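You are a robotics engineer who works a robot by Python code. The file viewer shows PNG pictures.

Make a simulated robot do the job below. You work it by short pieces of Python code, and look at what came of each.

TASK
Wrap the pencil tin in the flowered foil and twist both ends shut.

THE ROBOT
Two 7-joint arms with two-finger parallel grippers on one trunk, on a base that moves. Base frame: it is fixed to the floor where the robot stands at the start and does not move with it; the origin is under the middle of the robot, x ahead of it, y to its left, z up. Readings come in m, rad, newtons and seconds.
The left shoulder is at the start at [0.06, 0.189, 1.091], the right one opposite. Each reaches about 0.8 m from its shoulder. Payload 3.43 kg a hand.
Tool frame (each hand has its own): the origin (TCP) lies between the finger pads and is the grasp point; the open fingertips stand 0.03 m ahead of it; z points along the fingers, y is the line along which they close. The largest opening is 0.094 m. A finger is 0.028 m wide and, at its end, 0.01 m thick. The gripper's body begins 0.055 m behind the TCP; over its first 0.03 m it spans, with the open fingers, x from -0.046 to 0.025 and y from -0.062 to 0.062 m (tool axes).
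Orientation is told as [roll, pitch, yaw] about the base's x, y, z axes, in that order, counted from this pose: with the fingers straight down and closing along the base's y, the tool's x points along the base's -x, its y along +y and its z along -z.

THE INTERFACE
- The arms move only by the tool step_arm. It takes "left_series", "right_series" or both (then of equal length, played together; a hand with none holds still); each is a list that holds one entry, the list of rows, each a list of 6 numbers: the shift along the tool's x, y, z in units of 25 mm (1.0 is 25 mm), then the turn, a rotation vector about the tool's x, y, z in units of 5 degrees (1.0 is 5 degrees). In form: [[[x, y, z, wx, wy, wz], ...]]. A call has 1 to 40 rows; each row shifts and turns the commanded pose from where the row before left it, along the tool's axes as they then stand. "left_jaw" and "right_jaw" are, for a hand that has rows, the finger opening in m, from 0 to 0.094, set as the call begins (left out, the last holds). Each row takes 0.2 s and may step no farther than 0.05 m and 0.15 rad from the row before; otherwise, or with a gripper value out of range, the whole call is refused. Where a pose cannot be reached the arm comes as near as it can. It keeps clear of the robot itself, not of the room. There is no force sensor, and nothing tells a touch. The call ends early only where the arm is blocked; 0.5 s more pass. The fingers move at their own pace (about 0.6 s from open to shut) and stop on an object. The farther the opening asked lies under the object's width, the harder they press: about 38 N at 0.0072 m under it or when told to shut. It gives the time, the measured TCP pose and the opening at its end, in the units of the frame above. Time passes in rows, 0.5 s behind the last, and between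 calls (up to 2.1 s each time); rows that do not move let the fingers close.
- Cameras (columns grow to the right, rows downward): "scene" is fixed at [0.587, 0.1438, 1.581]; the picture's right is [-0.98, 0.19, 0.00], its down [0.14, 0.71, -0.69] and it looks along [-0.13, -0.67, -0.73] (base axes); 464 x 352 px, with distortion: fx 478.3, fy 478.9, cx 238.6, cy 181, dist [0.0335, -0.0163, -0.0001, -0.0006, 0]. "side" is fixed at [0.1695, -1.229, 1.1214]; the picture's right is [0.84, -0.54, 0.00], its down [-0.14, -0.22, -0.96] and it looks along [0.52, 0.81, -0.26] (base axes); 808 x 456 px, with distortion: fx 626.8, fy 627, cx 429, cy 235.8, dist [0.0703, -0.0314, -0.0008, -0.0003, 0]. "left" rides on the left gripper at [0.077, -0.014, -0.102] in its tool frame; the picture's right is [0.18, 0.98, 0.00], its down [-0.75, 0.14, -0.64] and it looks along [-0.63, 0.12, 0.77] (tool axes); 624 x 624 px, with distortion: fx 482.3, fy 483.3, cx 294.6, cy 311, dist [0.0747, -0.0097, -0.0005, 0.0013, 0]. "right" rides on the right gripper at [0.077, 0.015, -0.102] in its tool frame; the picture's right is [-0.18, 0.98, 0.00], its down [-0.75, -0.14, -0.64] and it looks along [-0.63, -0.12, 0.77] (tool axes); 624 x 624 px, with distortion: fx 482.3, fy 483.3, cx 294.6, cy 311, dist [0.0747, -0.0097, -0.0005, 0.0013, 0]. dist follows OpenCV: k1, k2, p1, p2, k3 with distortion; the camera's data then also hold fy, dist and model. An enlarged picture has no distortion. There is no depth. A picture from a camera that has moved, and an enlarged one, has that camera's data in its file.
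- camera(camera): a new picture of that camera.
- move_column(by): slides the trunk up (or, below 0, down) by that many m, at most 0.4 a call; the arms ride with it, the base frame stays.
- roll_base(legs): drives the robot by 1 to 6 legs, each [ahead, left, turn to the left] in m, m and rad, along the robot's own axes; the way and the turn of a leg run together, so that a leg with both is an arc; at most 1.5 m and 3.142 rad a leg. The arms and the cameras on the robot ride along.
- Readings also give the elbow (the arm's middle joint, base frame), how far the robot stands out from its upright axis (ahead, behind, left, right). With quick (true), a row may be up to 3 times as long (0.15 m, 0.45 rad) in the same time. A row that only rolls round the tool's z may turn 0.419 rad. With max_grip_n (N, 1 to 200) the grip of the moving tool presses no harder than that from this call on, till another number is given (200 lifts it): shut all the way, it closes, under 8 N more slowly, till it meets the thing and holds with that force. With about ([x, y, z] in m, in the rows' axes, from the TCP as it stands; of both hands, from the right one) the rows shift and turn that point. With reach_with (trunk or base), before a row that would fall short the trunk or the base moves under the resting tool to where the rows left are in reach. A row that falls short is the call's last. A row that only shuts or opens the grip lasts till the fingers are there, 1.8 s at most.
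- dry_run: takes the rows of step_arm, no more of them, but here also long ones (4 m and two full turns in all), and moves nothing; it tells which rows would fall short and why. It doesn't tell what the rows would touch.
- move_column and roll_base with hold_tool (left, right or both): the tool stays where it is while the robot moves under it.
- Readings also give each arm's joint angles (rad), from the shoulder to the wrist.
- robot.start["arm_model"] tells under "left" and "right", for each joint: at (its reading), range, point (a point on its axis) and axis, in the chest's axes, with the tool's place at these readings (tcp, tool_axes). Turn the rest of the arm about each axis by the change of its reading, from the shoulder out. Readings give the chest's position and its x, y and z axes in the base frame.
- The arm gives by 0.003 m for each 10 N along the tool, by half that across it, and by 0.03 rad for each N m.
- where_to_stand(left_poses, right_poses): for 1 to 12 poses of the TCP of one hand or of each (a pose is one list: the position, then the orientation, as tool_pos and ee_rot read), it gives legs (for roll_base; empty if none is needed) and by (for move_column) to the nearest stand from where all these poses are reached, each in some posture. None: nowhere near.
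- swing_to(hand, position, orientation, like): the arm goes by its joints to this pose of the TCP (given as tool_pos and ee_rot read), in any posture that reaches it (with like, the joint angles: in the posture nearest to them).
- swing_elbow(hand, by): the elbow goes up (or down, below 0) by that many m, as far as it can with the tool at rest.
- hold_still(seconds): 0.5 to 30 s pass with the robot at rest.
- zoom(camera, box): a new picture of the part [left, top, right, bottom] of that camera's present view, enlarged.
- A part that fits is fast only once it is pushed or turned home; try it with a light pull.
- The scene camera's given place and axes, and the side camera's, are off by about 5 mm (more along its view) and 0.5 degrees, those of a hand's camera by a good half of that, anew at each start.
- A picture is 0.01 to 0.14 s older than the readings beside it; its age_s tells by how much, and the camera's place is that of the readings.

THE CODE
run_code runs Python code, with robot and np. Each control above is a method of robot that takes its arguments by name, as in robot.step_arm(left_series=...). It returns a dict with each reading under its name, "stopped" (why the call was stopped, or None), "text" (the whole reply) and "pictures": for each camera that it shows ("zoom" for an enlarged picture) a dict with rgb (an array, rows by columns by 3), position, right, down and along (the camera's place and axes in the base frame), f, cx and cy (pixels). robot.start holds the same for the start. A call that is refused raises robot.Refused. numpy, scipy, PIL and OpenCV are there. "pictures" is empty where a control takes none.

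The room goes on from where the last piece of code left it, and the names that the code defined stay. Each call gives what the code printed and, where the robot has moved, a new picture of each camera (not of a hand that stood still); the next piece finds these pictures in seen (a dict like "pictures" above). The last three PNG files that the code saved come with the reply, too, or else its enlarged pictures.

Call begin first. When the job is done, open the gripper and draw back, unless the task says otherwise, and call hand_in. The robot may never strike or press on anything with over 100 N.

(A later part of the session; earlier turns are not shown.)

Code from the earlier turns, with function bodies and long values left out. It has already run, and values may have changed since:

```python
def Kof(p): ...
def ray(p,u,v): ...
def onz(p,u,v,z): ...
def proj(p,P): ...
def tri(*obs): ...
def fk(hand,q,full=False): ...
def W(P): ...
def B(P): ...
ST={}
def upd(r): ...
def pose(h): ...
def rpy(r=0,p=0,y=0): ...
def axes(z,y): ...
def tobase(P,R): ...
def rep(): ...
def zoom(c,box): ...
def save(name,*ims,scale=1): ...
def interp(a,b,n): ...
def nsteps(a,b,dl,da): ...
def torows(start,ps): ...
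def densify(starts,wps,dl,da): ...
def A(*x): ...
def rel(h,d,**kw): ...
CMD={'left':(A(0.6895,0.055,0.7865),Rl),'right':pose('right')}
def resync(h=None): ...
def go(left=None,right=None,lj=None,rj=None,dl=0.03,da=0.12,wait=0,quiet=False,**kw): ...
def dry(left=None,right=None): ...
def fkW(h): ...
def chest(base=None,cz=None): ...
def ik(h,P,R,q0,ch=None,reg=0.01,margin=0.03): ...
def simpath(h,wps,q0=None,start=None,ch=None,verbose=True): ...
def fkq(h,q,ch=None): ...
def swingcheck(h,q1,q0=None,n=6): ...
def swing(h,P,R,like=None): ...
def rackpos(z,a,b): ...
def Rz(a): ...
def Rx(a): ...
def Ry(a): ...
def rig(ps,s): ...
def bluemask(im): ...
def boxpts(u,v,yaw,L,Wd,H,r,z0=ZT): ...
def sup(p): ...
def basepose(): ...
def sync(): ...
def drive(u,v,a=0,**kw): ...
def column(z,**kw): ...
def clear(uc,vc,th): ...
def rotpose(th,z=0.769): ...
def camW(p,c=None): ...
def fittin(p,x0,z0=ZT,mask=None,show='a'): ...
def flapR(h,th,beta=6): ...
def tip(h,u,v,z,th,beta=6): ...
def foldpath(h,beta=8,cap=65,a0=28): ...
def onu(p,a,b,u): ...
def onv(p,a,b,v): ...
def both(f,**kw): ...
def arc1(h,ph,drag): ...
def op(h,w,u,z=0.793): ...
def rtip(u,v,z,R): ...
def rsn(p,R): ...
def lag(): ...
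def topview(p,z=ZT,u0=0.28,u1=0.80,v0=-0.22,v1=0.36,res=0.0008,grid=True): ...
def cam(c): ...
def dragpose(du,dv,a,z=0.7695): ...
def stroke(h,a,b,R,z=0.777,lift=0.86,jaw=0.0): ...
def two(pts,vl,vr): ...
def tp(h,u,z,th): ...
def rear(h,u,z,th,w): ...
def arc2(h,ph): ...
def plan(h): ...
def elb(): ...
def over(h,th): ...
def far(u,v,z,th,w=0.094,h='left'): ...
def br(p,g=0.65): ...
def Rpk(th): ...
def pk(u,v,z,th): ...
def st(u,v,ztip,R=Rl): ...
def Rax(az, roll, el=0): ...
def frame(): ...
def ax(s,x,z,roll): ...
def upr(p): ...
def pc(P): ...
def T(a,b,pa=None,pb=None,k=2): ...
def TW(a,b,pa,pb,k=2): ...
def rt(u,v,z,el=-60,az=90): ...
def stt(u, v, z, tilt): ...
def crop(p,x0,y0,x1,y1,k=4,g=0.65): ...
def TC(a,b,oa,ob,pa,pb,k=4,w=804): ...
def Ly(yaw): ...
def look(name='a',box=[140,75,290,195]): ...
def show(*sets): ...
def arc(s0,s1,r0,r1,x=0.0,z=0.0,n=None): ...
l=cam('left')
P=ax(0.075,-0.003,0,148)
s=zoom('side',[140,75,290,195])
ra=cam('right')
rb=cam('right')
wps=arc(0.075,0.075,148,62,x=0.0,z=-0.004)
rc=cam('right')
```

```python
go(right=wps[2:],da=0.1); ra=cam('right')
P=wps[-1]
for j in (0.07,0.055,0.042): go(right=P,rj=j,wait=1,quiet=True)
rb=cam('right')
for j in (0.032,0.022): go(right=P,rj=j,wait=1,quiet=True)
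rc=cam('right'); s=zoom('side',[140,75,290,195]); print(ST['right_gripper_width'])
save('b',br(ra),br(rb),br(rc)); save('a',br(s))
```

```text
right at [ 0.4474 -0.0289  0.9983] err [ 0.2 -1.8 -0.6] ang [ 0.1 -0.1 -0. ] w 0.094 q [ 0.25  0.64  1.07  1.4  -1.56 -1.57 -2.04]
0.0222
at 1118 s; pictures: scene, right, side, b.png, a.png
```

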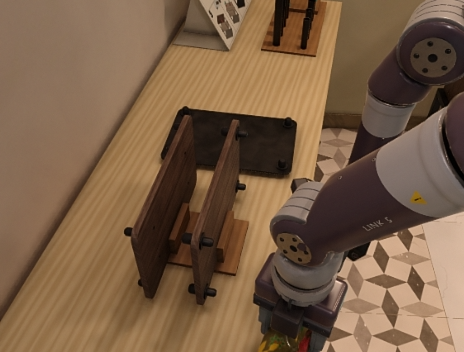

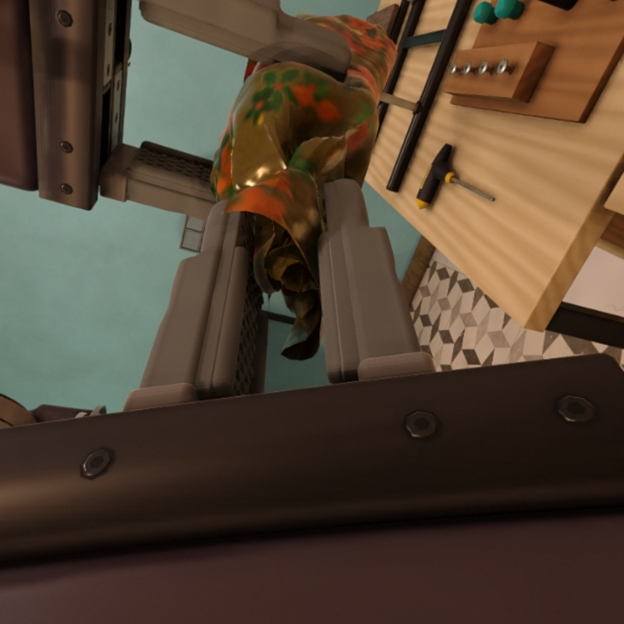

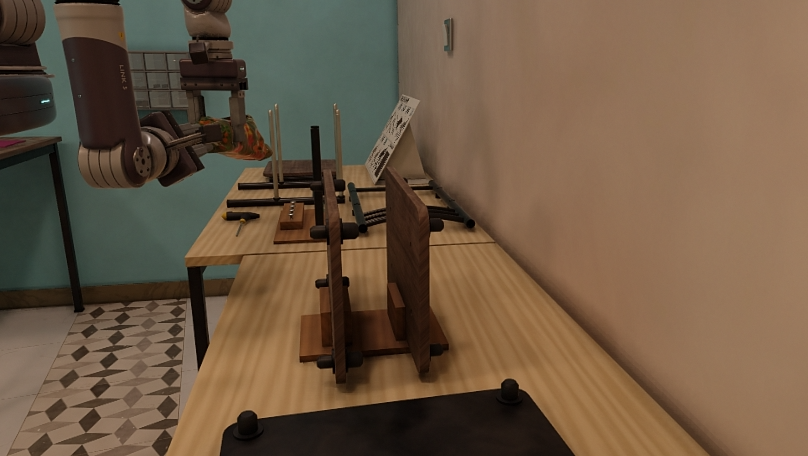

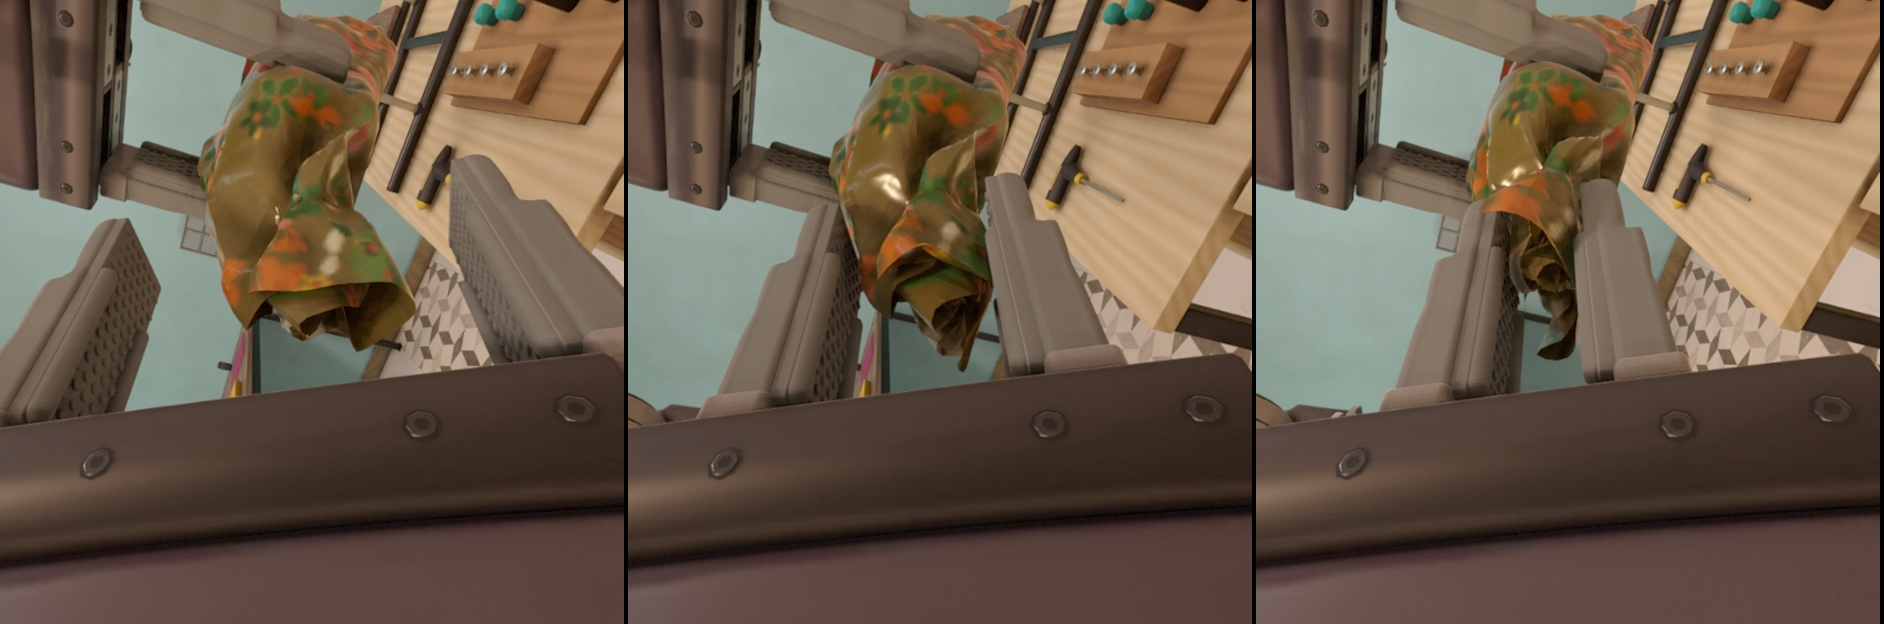

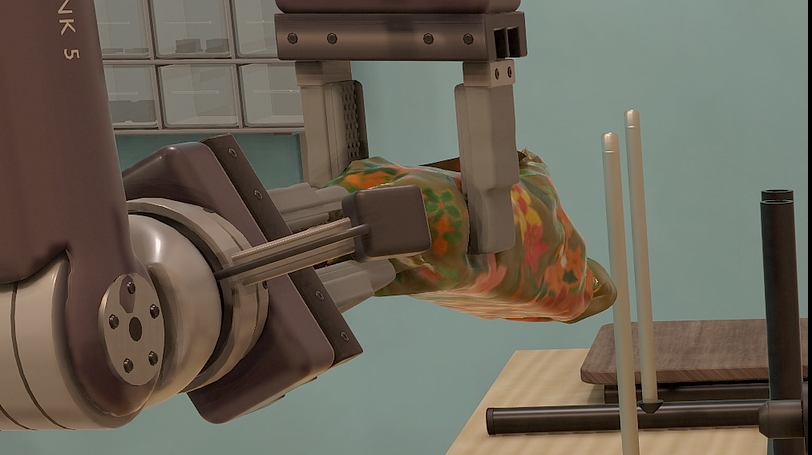

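```python
go(right=P,rj=0.035,wait=1,quiet=True); go(right=P,rj=0.094,wait=2,quiet=True)
go(right=ax(0.11,0,0,62),dl=0.01); ra=cam('right')
go(right=arc(0.11,0.11,62,180),da=0.14); rb=cam('right')
go(right=arc(0.11,0.11,180,270),da=0.14); rc=cam('right')
go(right=arc(0.11,0.11,270,340),da=0.14); rd=cam('right')
save('b',br(ra),br(rb)); save('c',br(rc),br(rd))
```

```text
right at [ 0.4389 -0.0631  1.0051] err [ 0.9 -2.2  2.2] ang [ 0.2  0.2 -0. ] w 0.0942 q [ 0.37  0.59  1.07  1.44 -1.68 -1.58 -2.01]
right at [ 0.4399 -0.0621  1.0036] err [ 1.9 -1.2  0.7] ang [0.1 0.3 0. ] w 0.0942 q [ 0.37  0.78  0.75  1.67 -1.68 -1.57 -0.05]
right at [ 0.4386 -0.0628  1.0035] err [ 0.5 -1.9  0.6] ang [0.3 0.5 0.3] w 0.0942 q [ 0.36  0.89  0.54  1.82 -1.68 -1.56  1.47]
right at [ 0.4381 -0.0629  1.0029] err [ 0. -2. -0.] ang [ 0.1 -0.  -0.1] w 0.0942 q [ 0.37  0.98  0.41  1.9  -1.68 -1.56  2.65]
at 1131 s; pictures: scene, right, side, b.png, c.png
```

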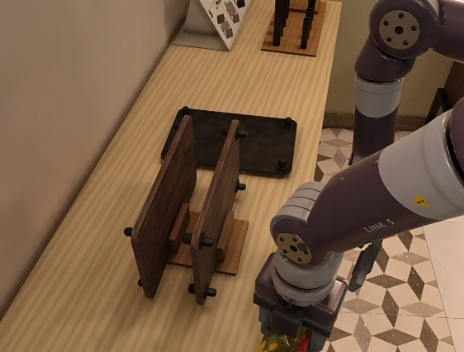

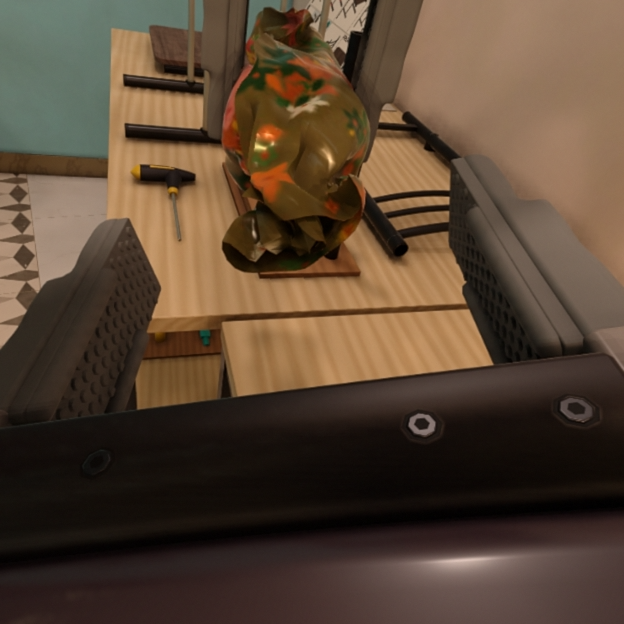

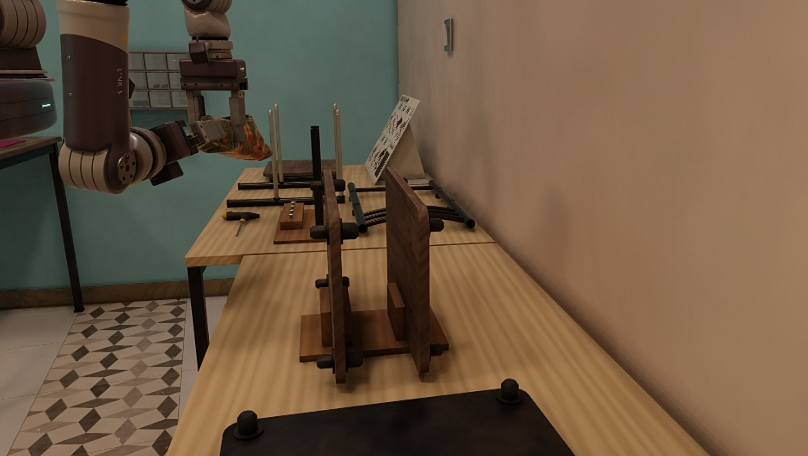

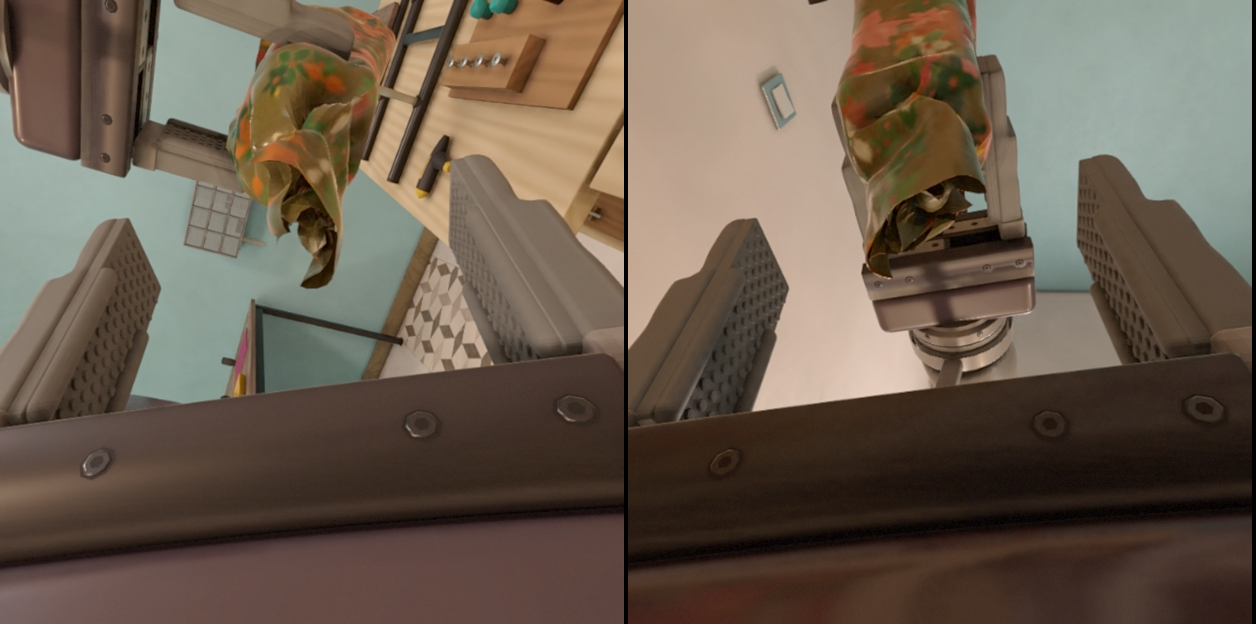

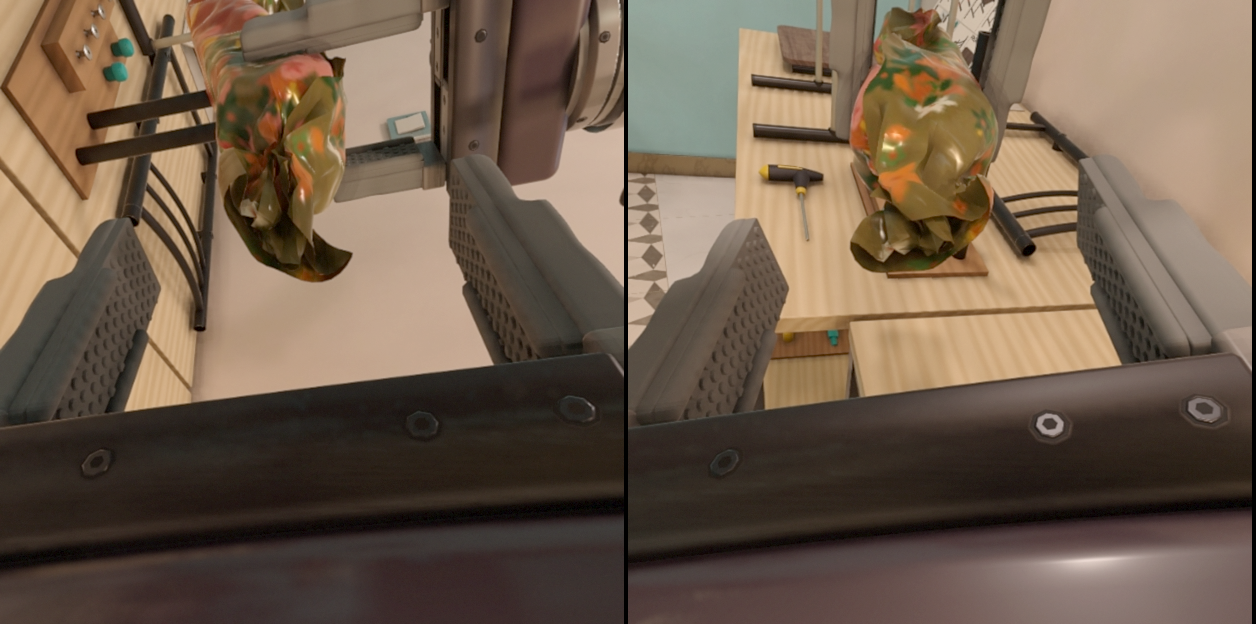

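```python
P=ax(0.087,0,-0.003,340)
go(right=P,dl=0.01)
for j in (0.06,0.045,0.033,0.024,0.018,0.013,0.009,0.0055):
    go(right=P,rj=j,wait=1,quiet=True); print(j,ST['right_gripper_width'])
    if j==0.024: ra=cam('right')
rb=cam('right'); s=zoom('side',[140,75,290,195]); l=cam('left')
save('b',br(ra),br(rb),br(l)); save('a',br(s))
```

```text
right at [ 0.4441 -0.0399  1.0007] err [ 0.1 -1.2  0.8] ang [ 0.1 -0.3 -0.1] w 0.0942 q [ 0.29  0.98  0.41  1.9  -1.6  -1.57  2.64]
0.06 0.06
0.045 0.0446
0.033 0.0332
0.024 0.0242
0.018 0.0183
0.013 0.0137
0.009 0.009
0.0055 0.0065
at 1141 s; pictures: scene, right, side, b.png, a.png
```

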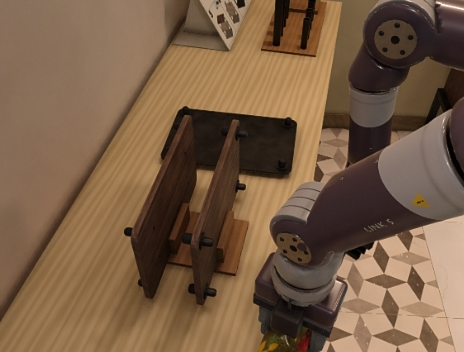

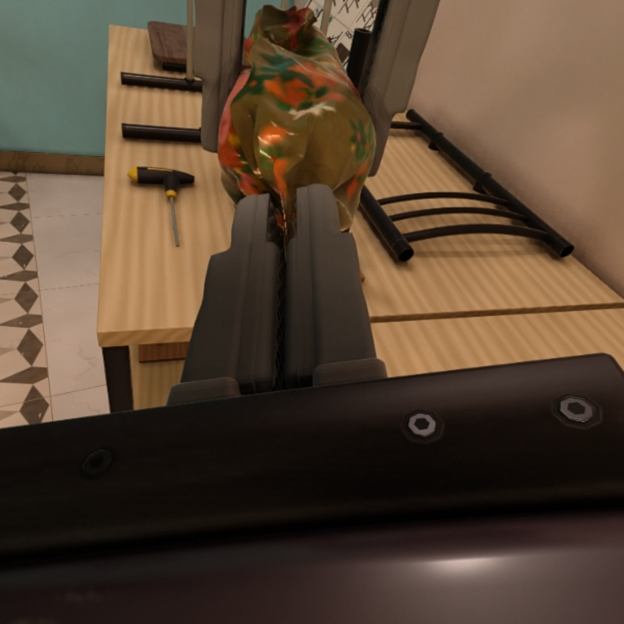

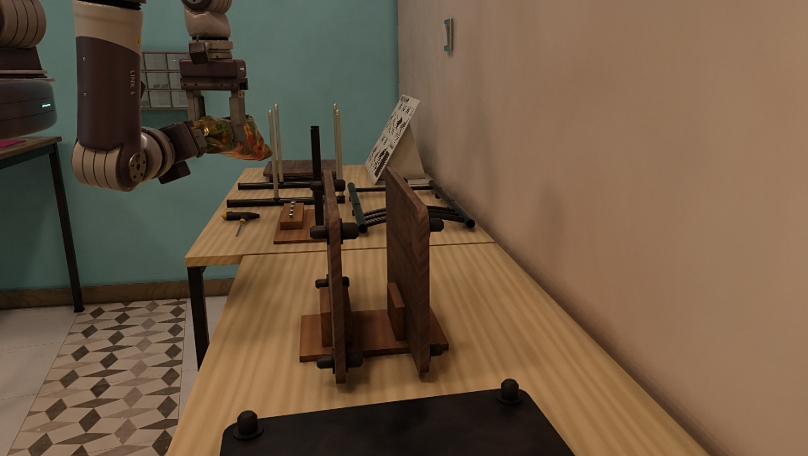

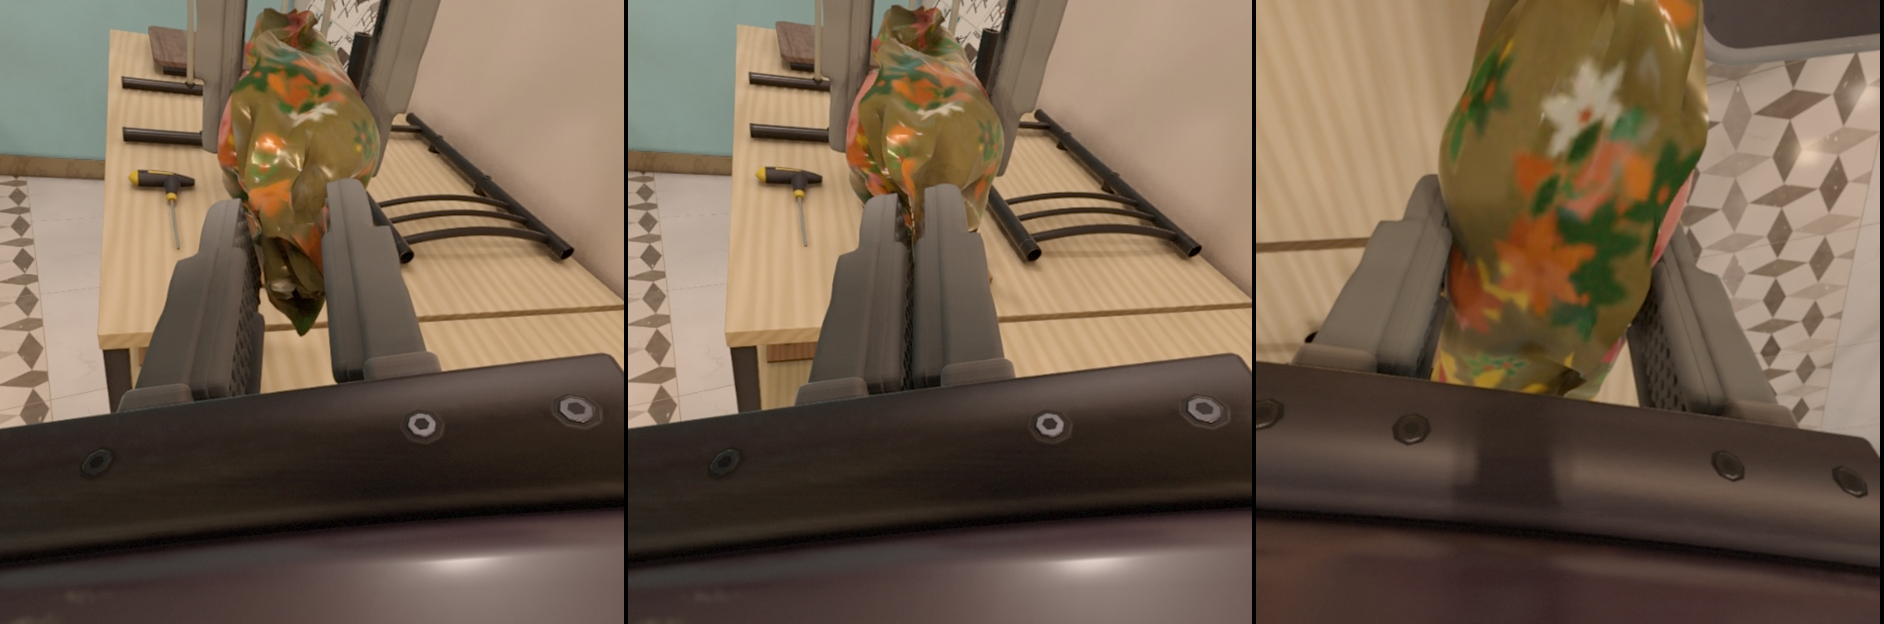

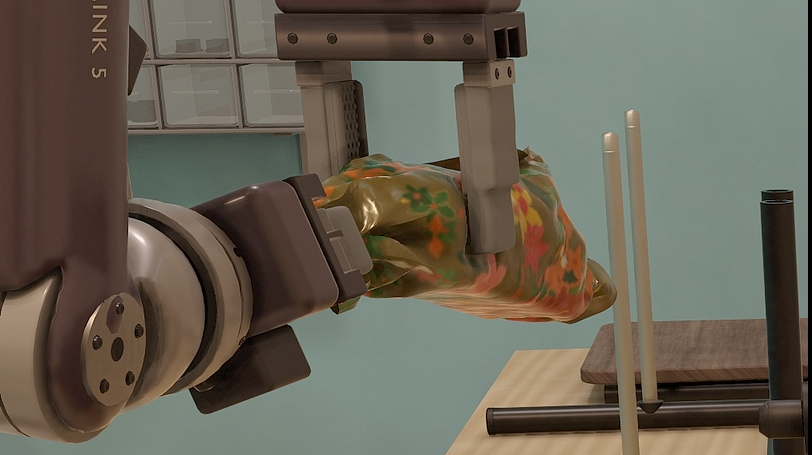

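```python
go(right=P,rj=0.002,wait=1,quiet=True); print(ST['right_gripper_width'])
go(right=arc(0.087,0.083,340,260,z=-0.002),da=0.08); ra=cam('right'); sa=zoom('side',[140,75,290,195]); print(pose('left')[0]-CMD['left'][0])
go(right=arc(0.083,0.077,260,175,z=-0.001),da=0.08); rb=cam('right'); sb=zoom('side',[140,75,290,195]); l=cam('left'); print(pose('left')[0]-CMD['left'][0])
save('b',br(ra),br(rb),br(l)); save('a',br(sa),br(sb))
```

```text
0.0022
right at [ 0.4453 -0.0373  1.0022] err [ 0.2 -2.4  1.3] ang [ 0.1  0.1 -0.1] w 0.0022 q [ 0.27  0.88  0.58  1.79 -1.58 -1.57  1.28]
[ 0.0015 -0.0021  0.0001]
right at [ 0.4467 -0.0306  1.0035] err [ 0.1 -1.5  1.6] ang [0.  0.3 0.2] w 0.0022 q [ 0.25  0.75  0.8   1.64 -1.57 -1.57 -0.14]
[ 0.0016 -0.002   0.0002]
at 1151 s; pictures: scene, right, side, b.png, a.png
```

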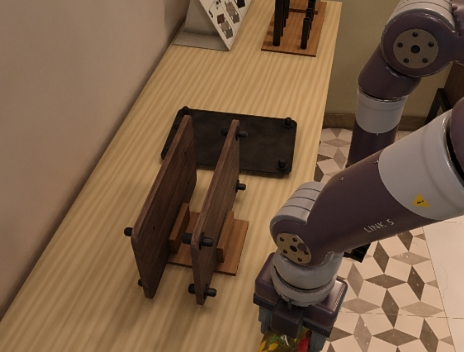

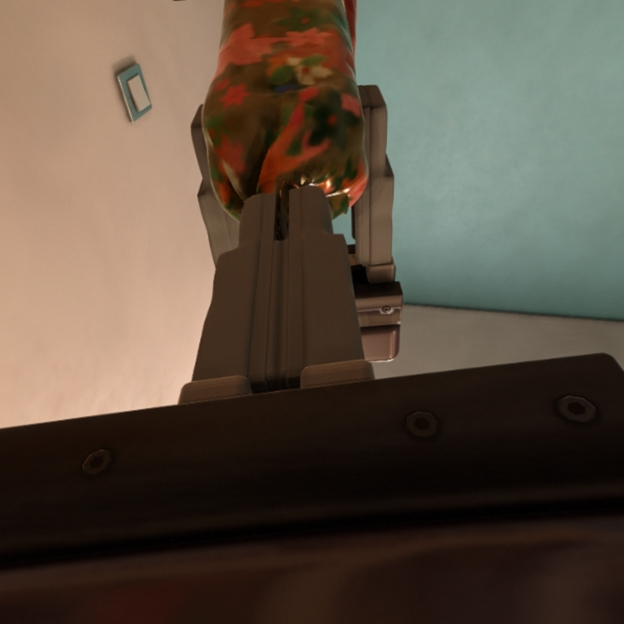

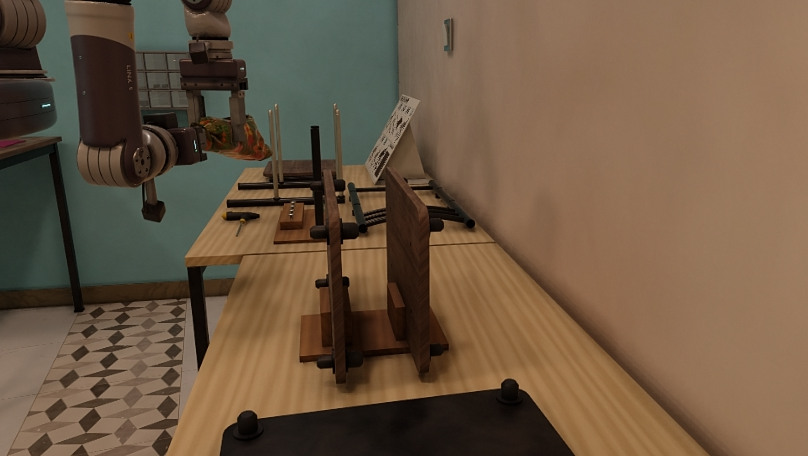

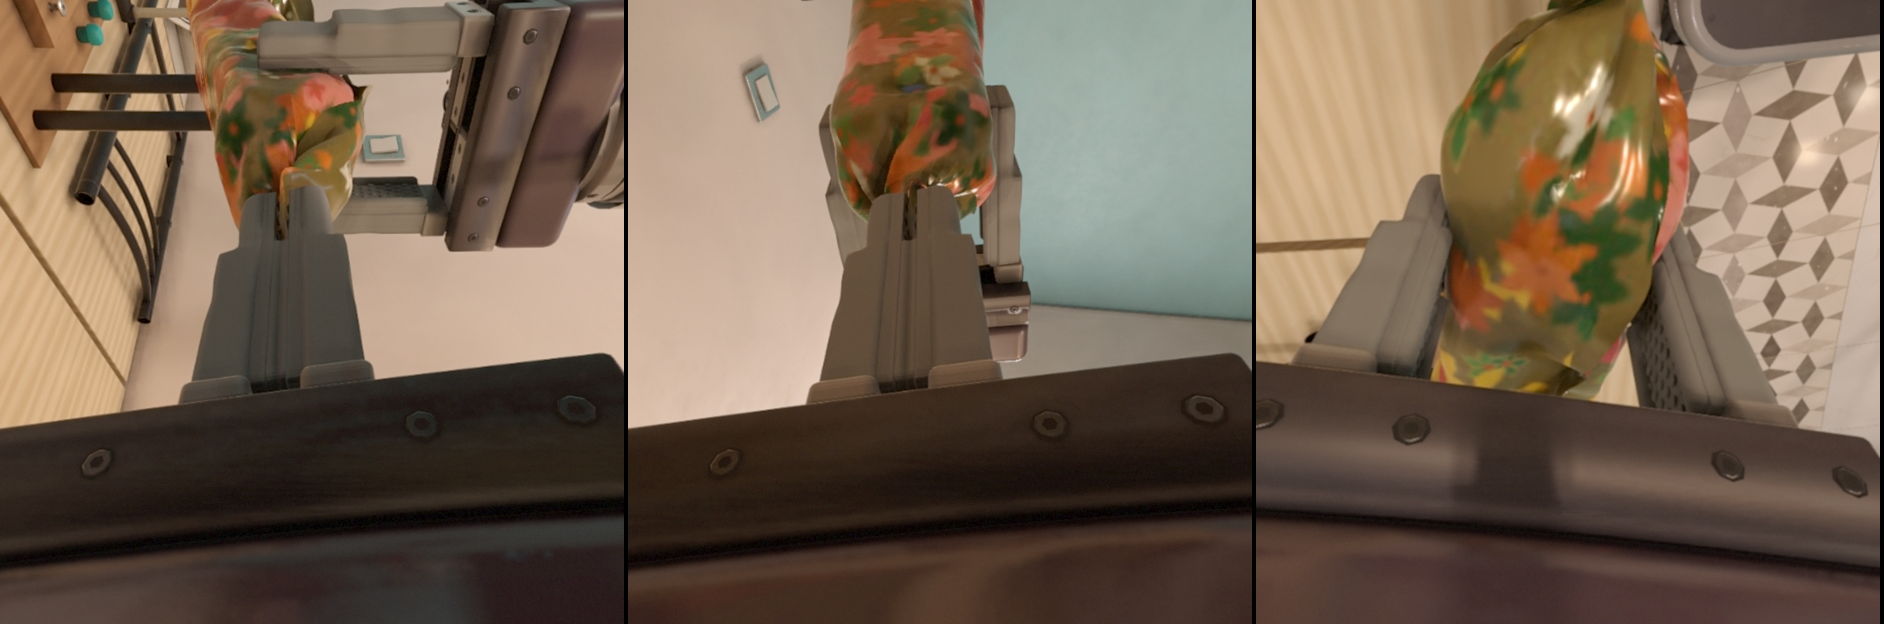

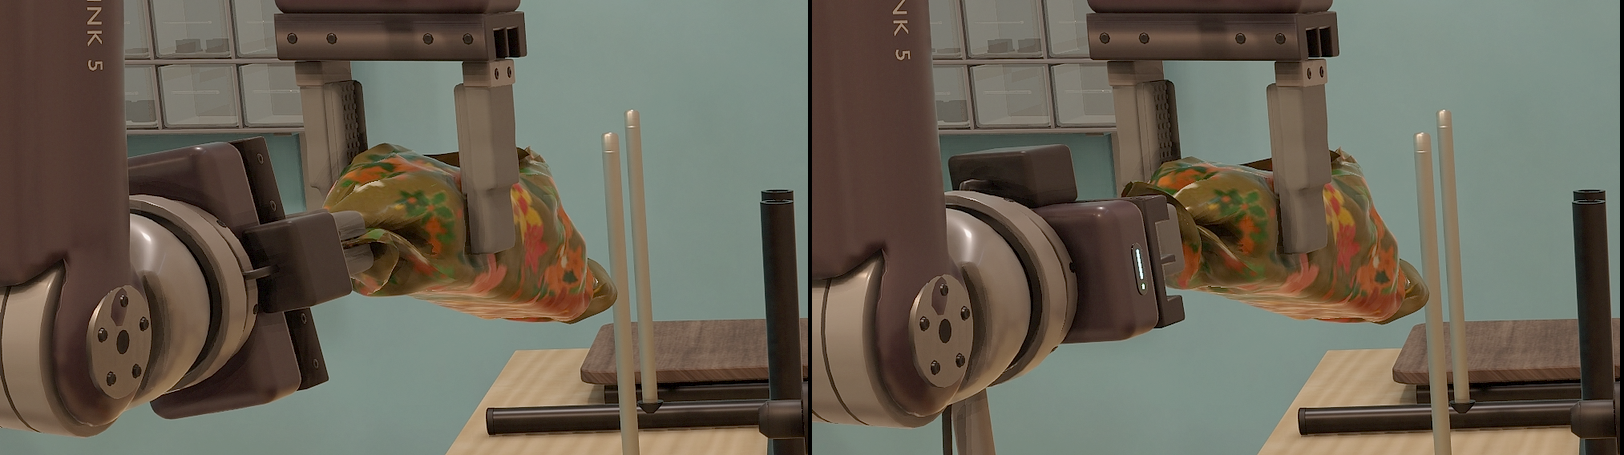

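```python
z0=zoom('right',[180,0,400,220])
go(right=ax(0.072,0,-0.001,175),dl=0.003); z1=zoom('right',[180,0,400,220]); l=cam('left')
save('b',br(z0),br(z1),br(l))
```

```text
right at [ 0.4485 -0.026   1.0015] err [ 0.6 -1.8 -0.4] ang [-0.   0.3  0.1] w 0.0022 q [ 0.24  0.76  0.79  1.64 -1.55 -1.57 -0.13]
at 1151 s; pictures: scene, right, side, b.png
```

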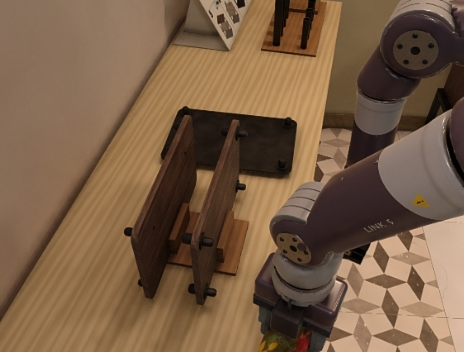

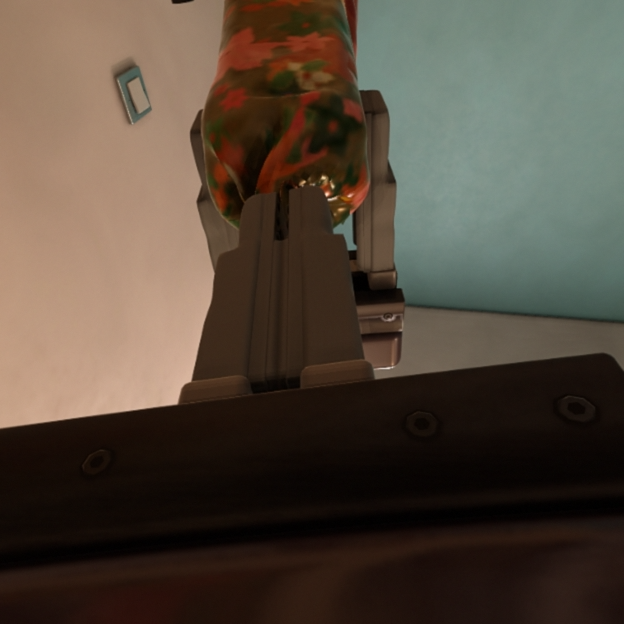

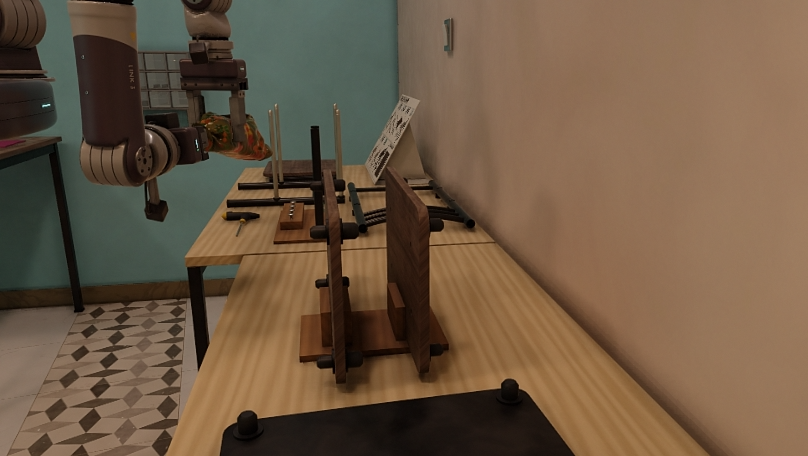

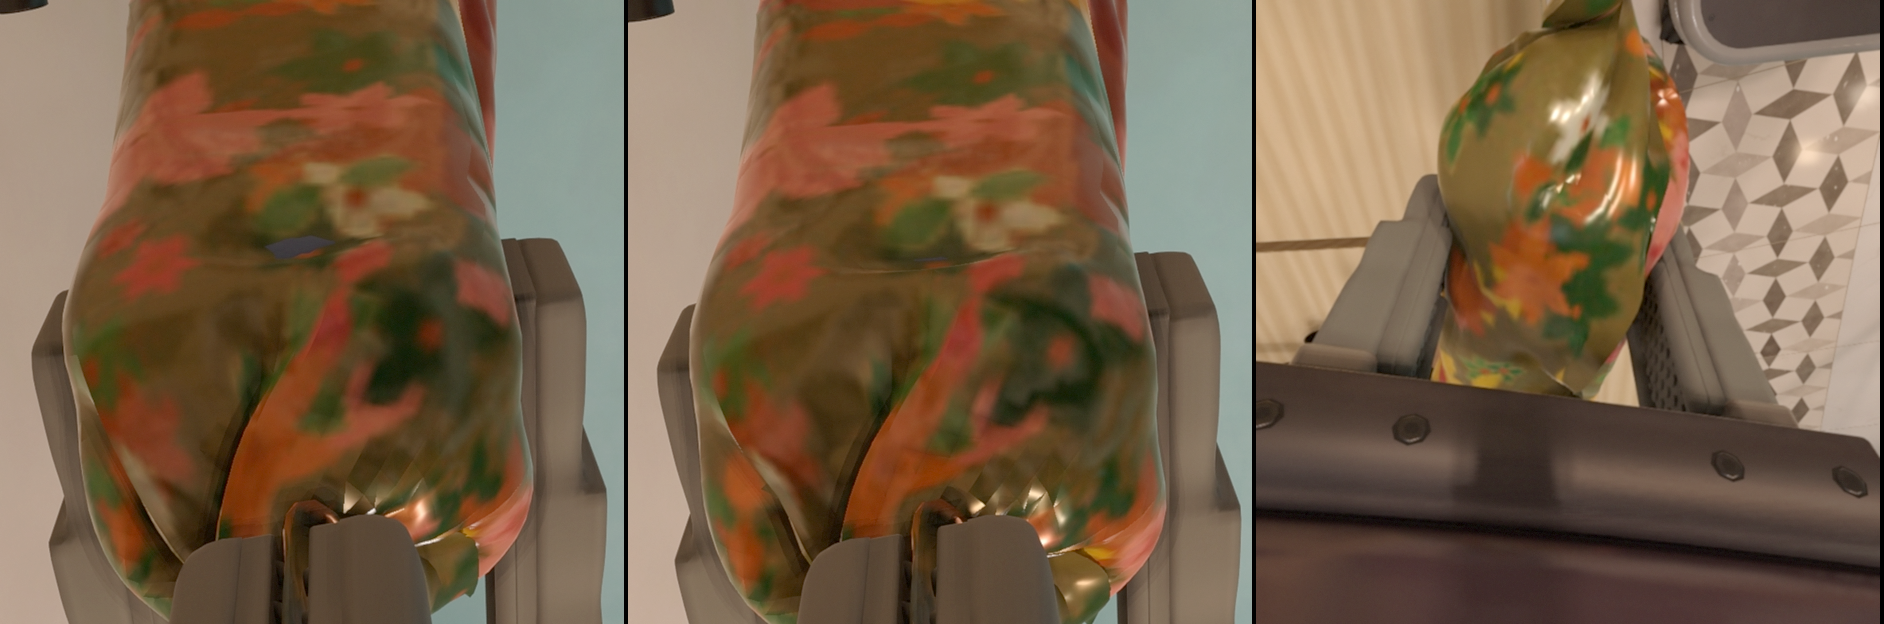

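```python
go(right=arc(0.072,0.066,175,95,z=-0.001),da=0.08); ra=cam('right'); la=cam('left'); sa=zoom('side',[140,75,290,195]); print(pose('left')[0]-CMD['left'][0])
go(right=arc(0.066,0.062,95,15,z=-0.001),da=0.08); rb=cam('right'); sb=zoom('side',[140,75,290,195]); lb=cam('left'); print(pose('left')[0]-CMD['left'][0])
save('b',br(ra),br(rb)); save('c',br(la),br(lb)); save('a',br(sa),br(sb))
```

```text
right at [ 0.4503 -0.0199  1.0028] err [ 0.9 -1.5  0.9] ang [0.1 0.2 0. ] w 0.0022 q [ 0.22  0.66  1.    1.48 -1.53 -1.57 -1.47]
[ 0.0014 -0.0019  0.0002]
right at [ 0.4506 -0.0158  1.0019] err [ 0.1 -1.2 -0. ] ang [-0.1  0.2 -0.1] w 0.0024 q [ 0.2   0.51  1.25  1.28 -1.51 -1.56 -2.78]
[ 0.0015 -0.0019  0.0002]
at 1160 s; pictures: scene, right, side, b.png, c.png, a.png
```

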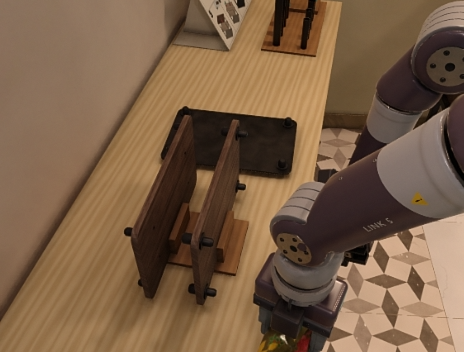

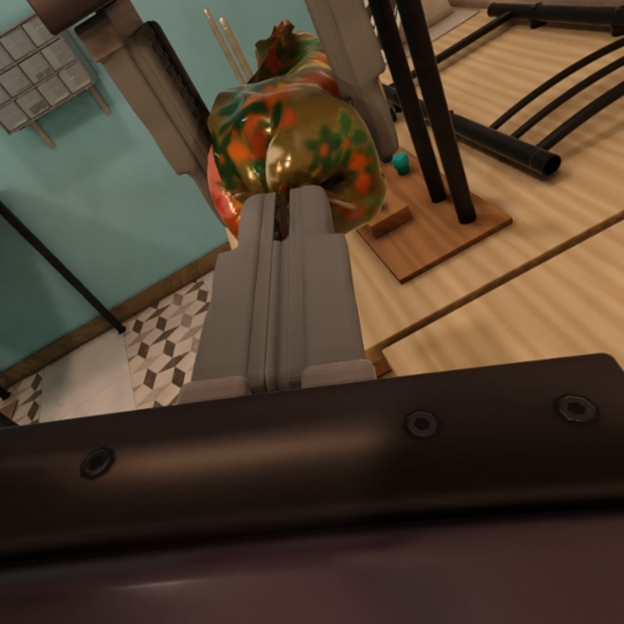

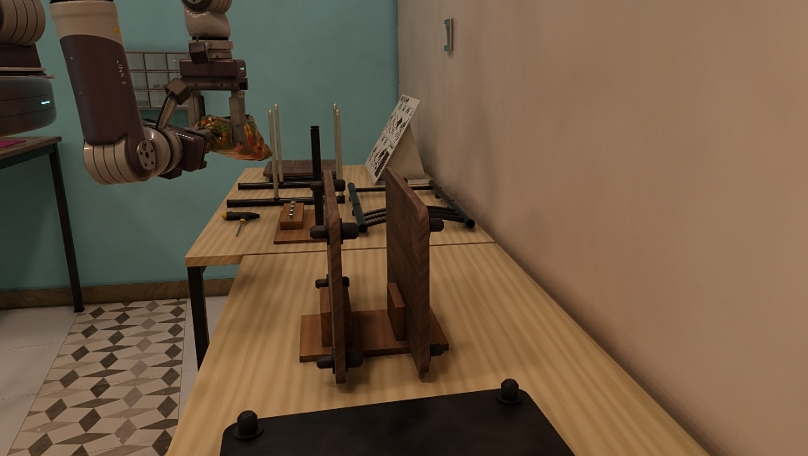

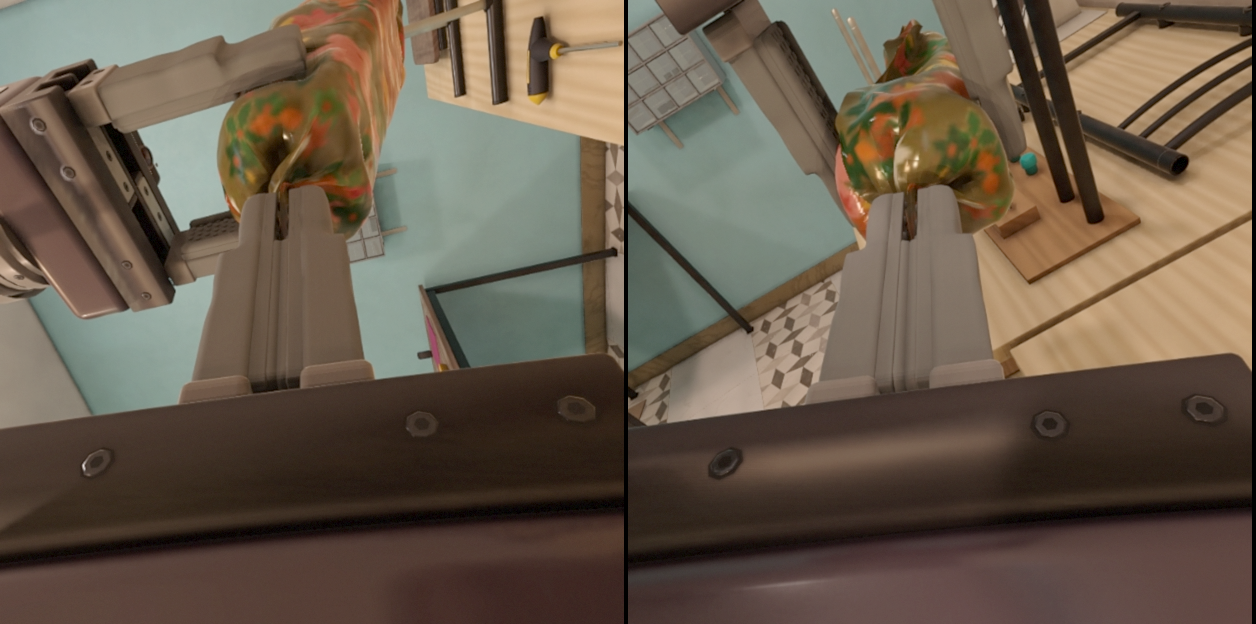

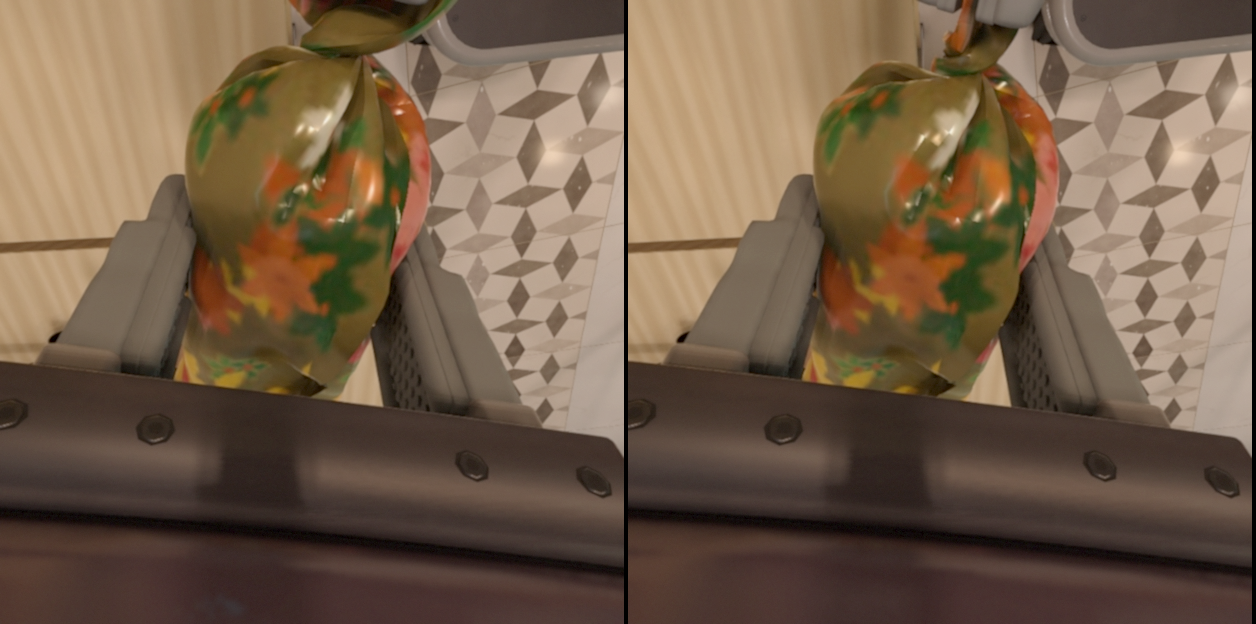

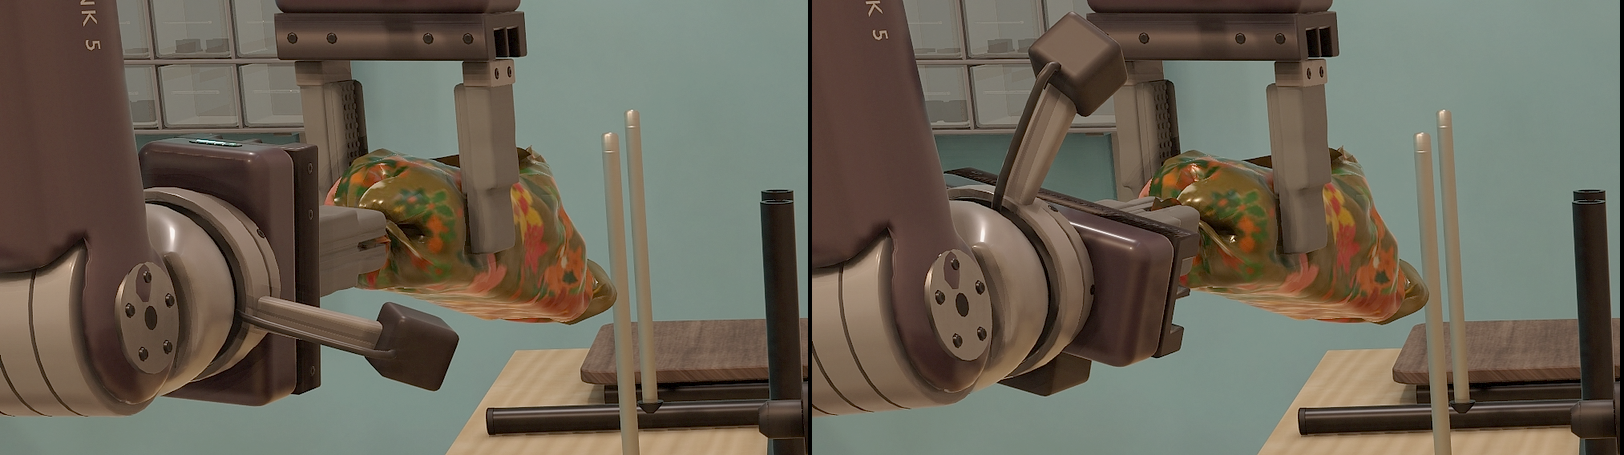

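```python
P=ax(0.062,0,-0.001,15)
go(right=P,rj=0.009,wait=1,quiet=True); ra=cam('right')
go(right=P,rj=0.025,wait=2,quiet=True); rb=cam('right')
go(right=ax(0.067,0,-0.001,15),rj=0.06,wait=2,quiet=True); rc=cam('right'); lb=cam('left')
save('b',br(ra),br(rb),br(rc)); save('c',br(lb))
```

```text
at 1163 s; pictures: scene, right, side, b.png, c.png
```

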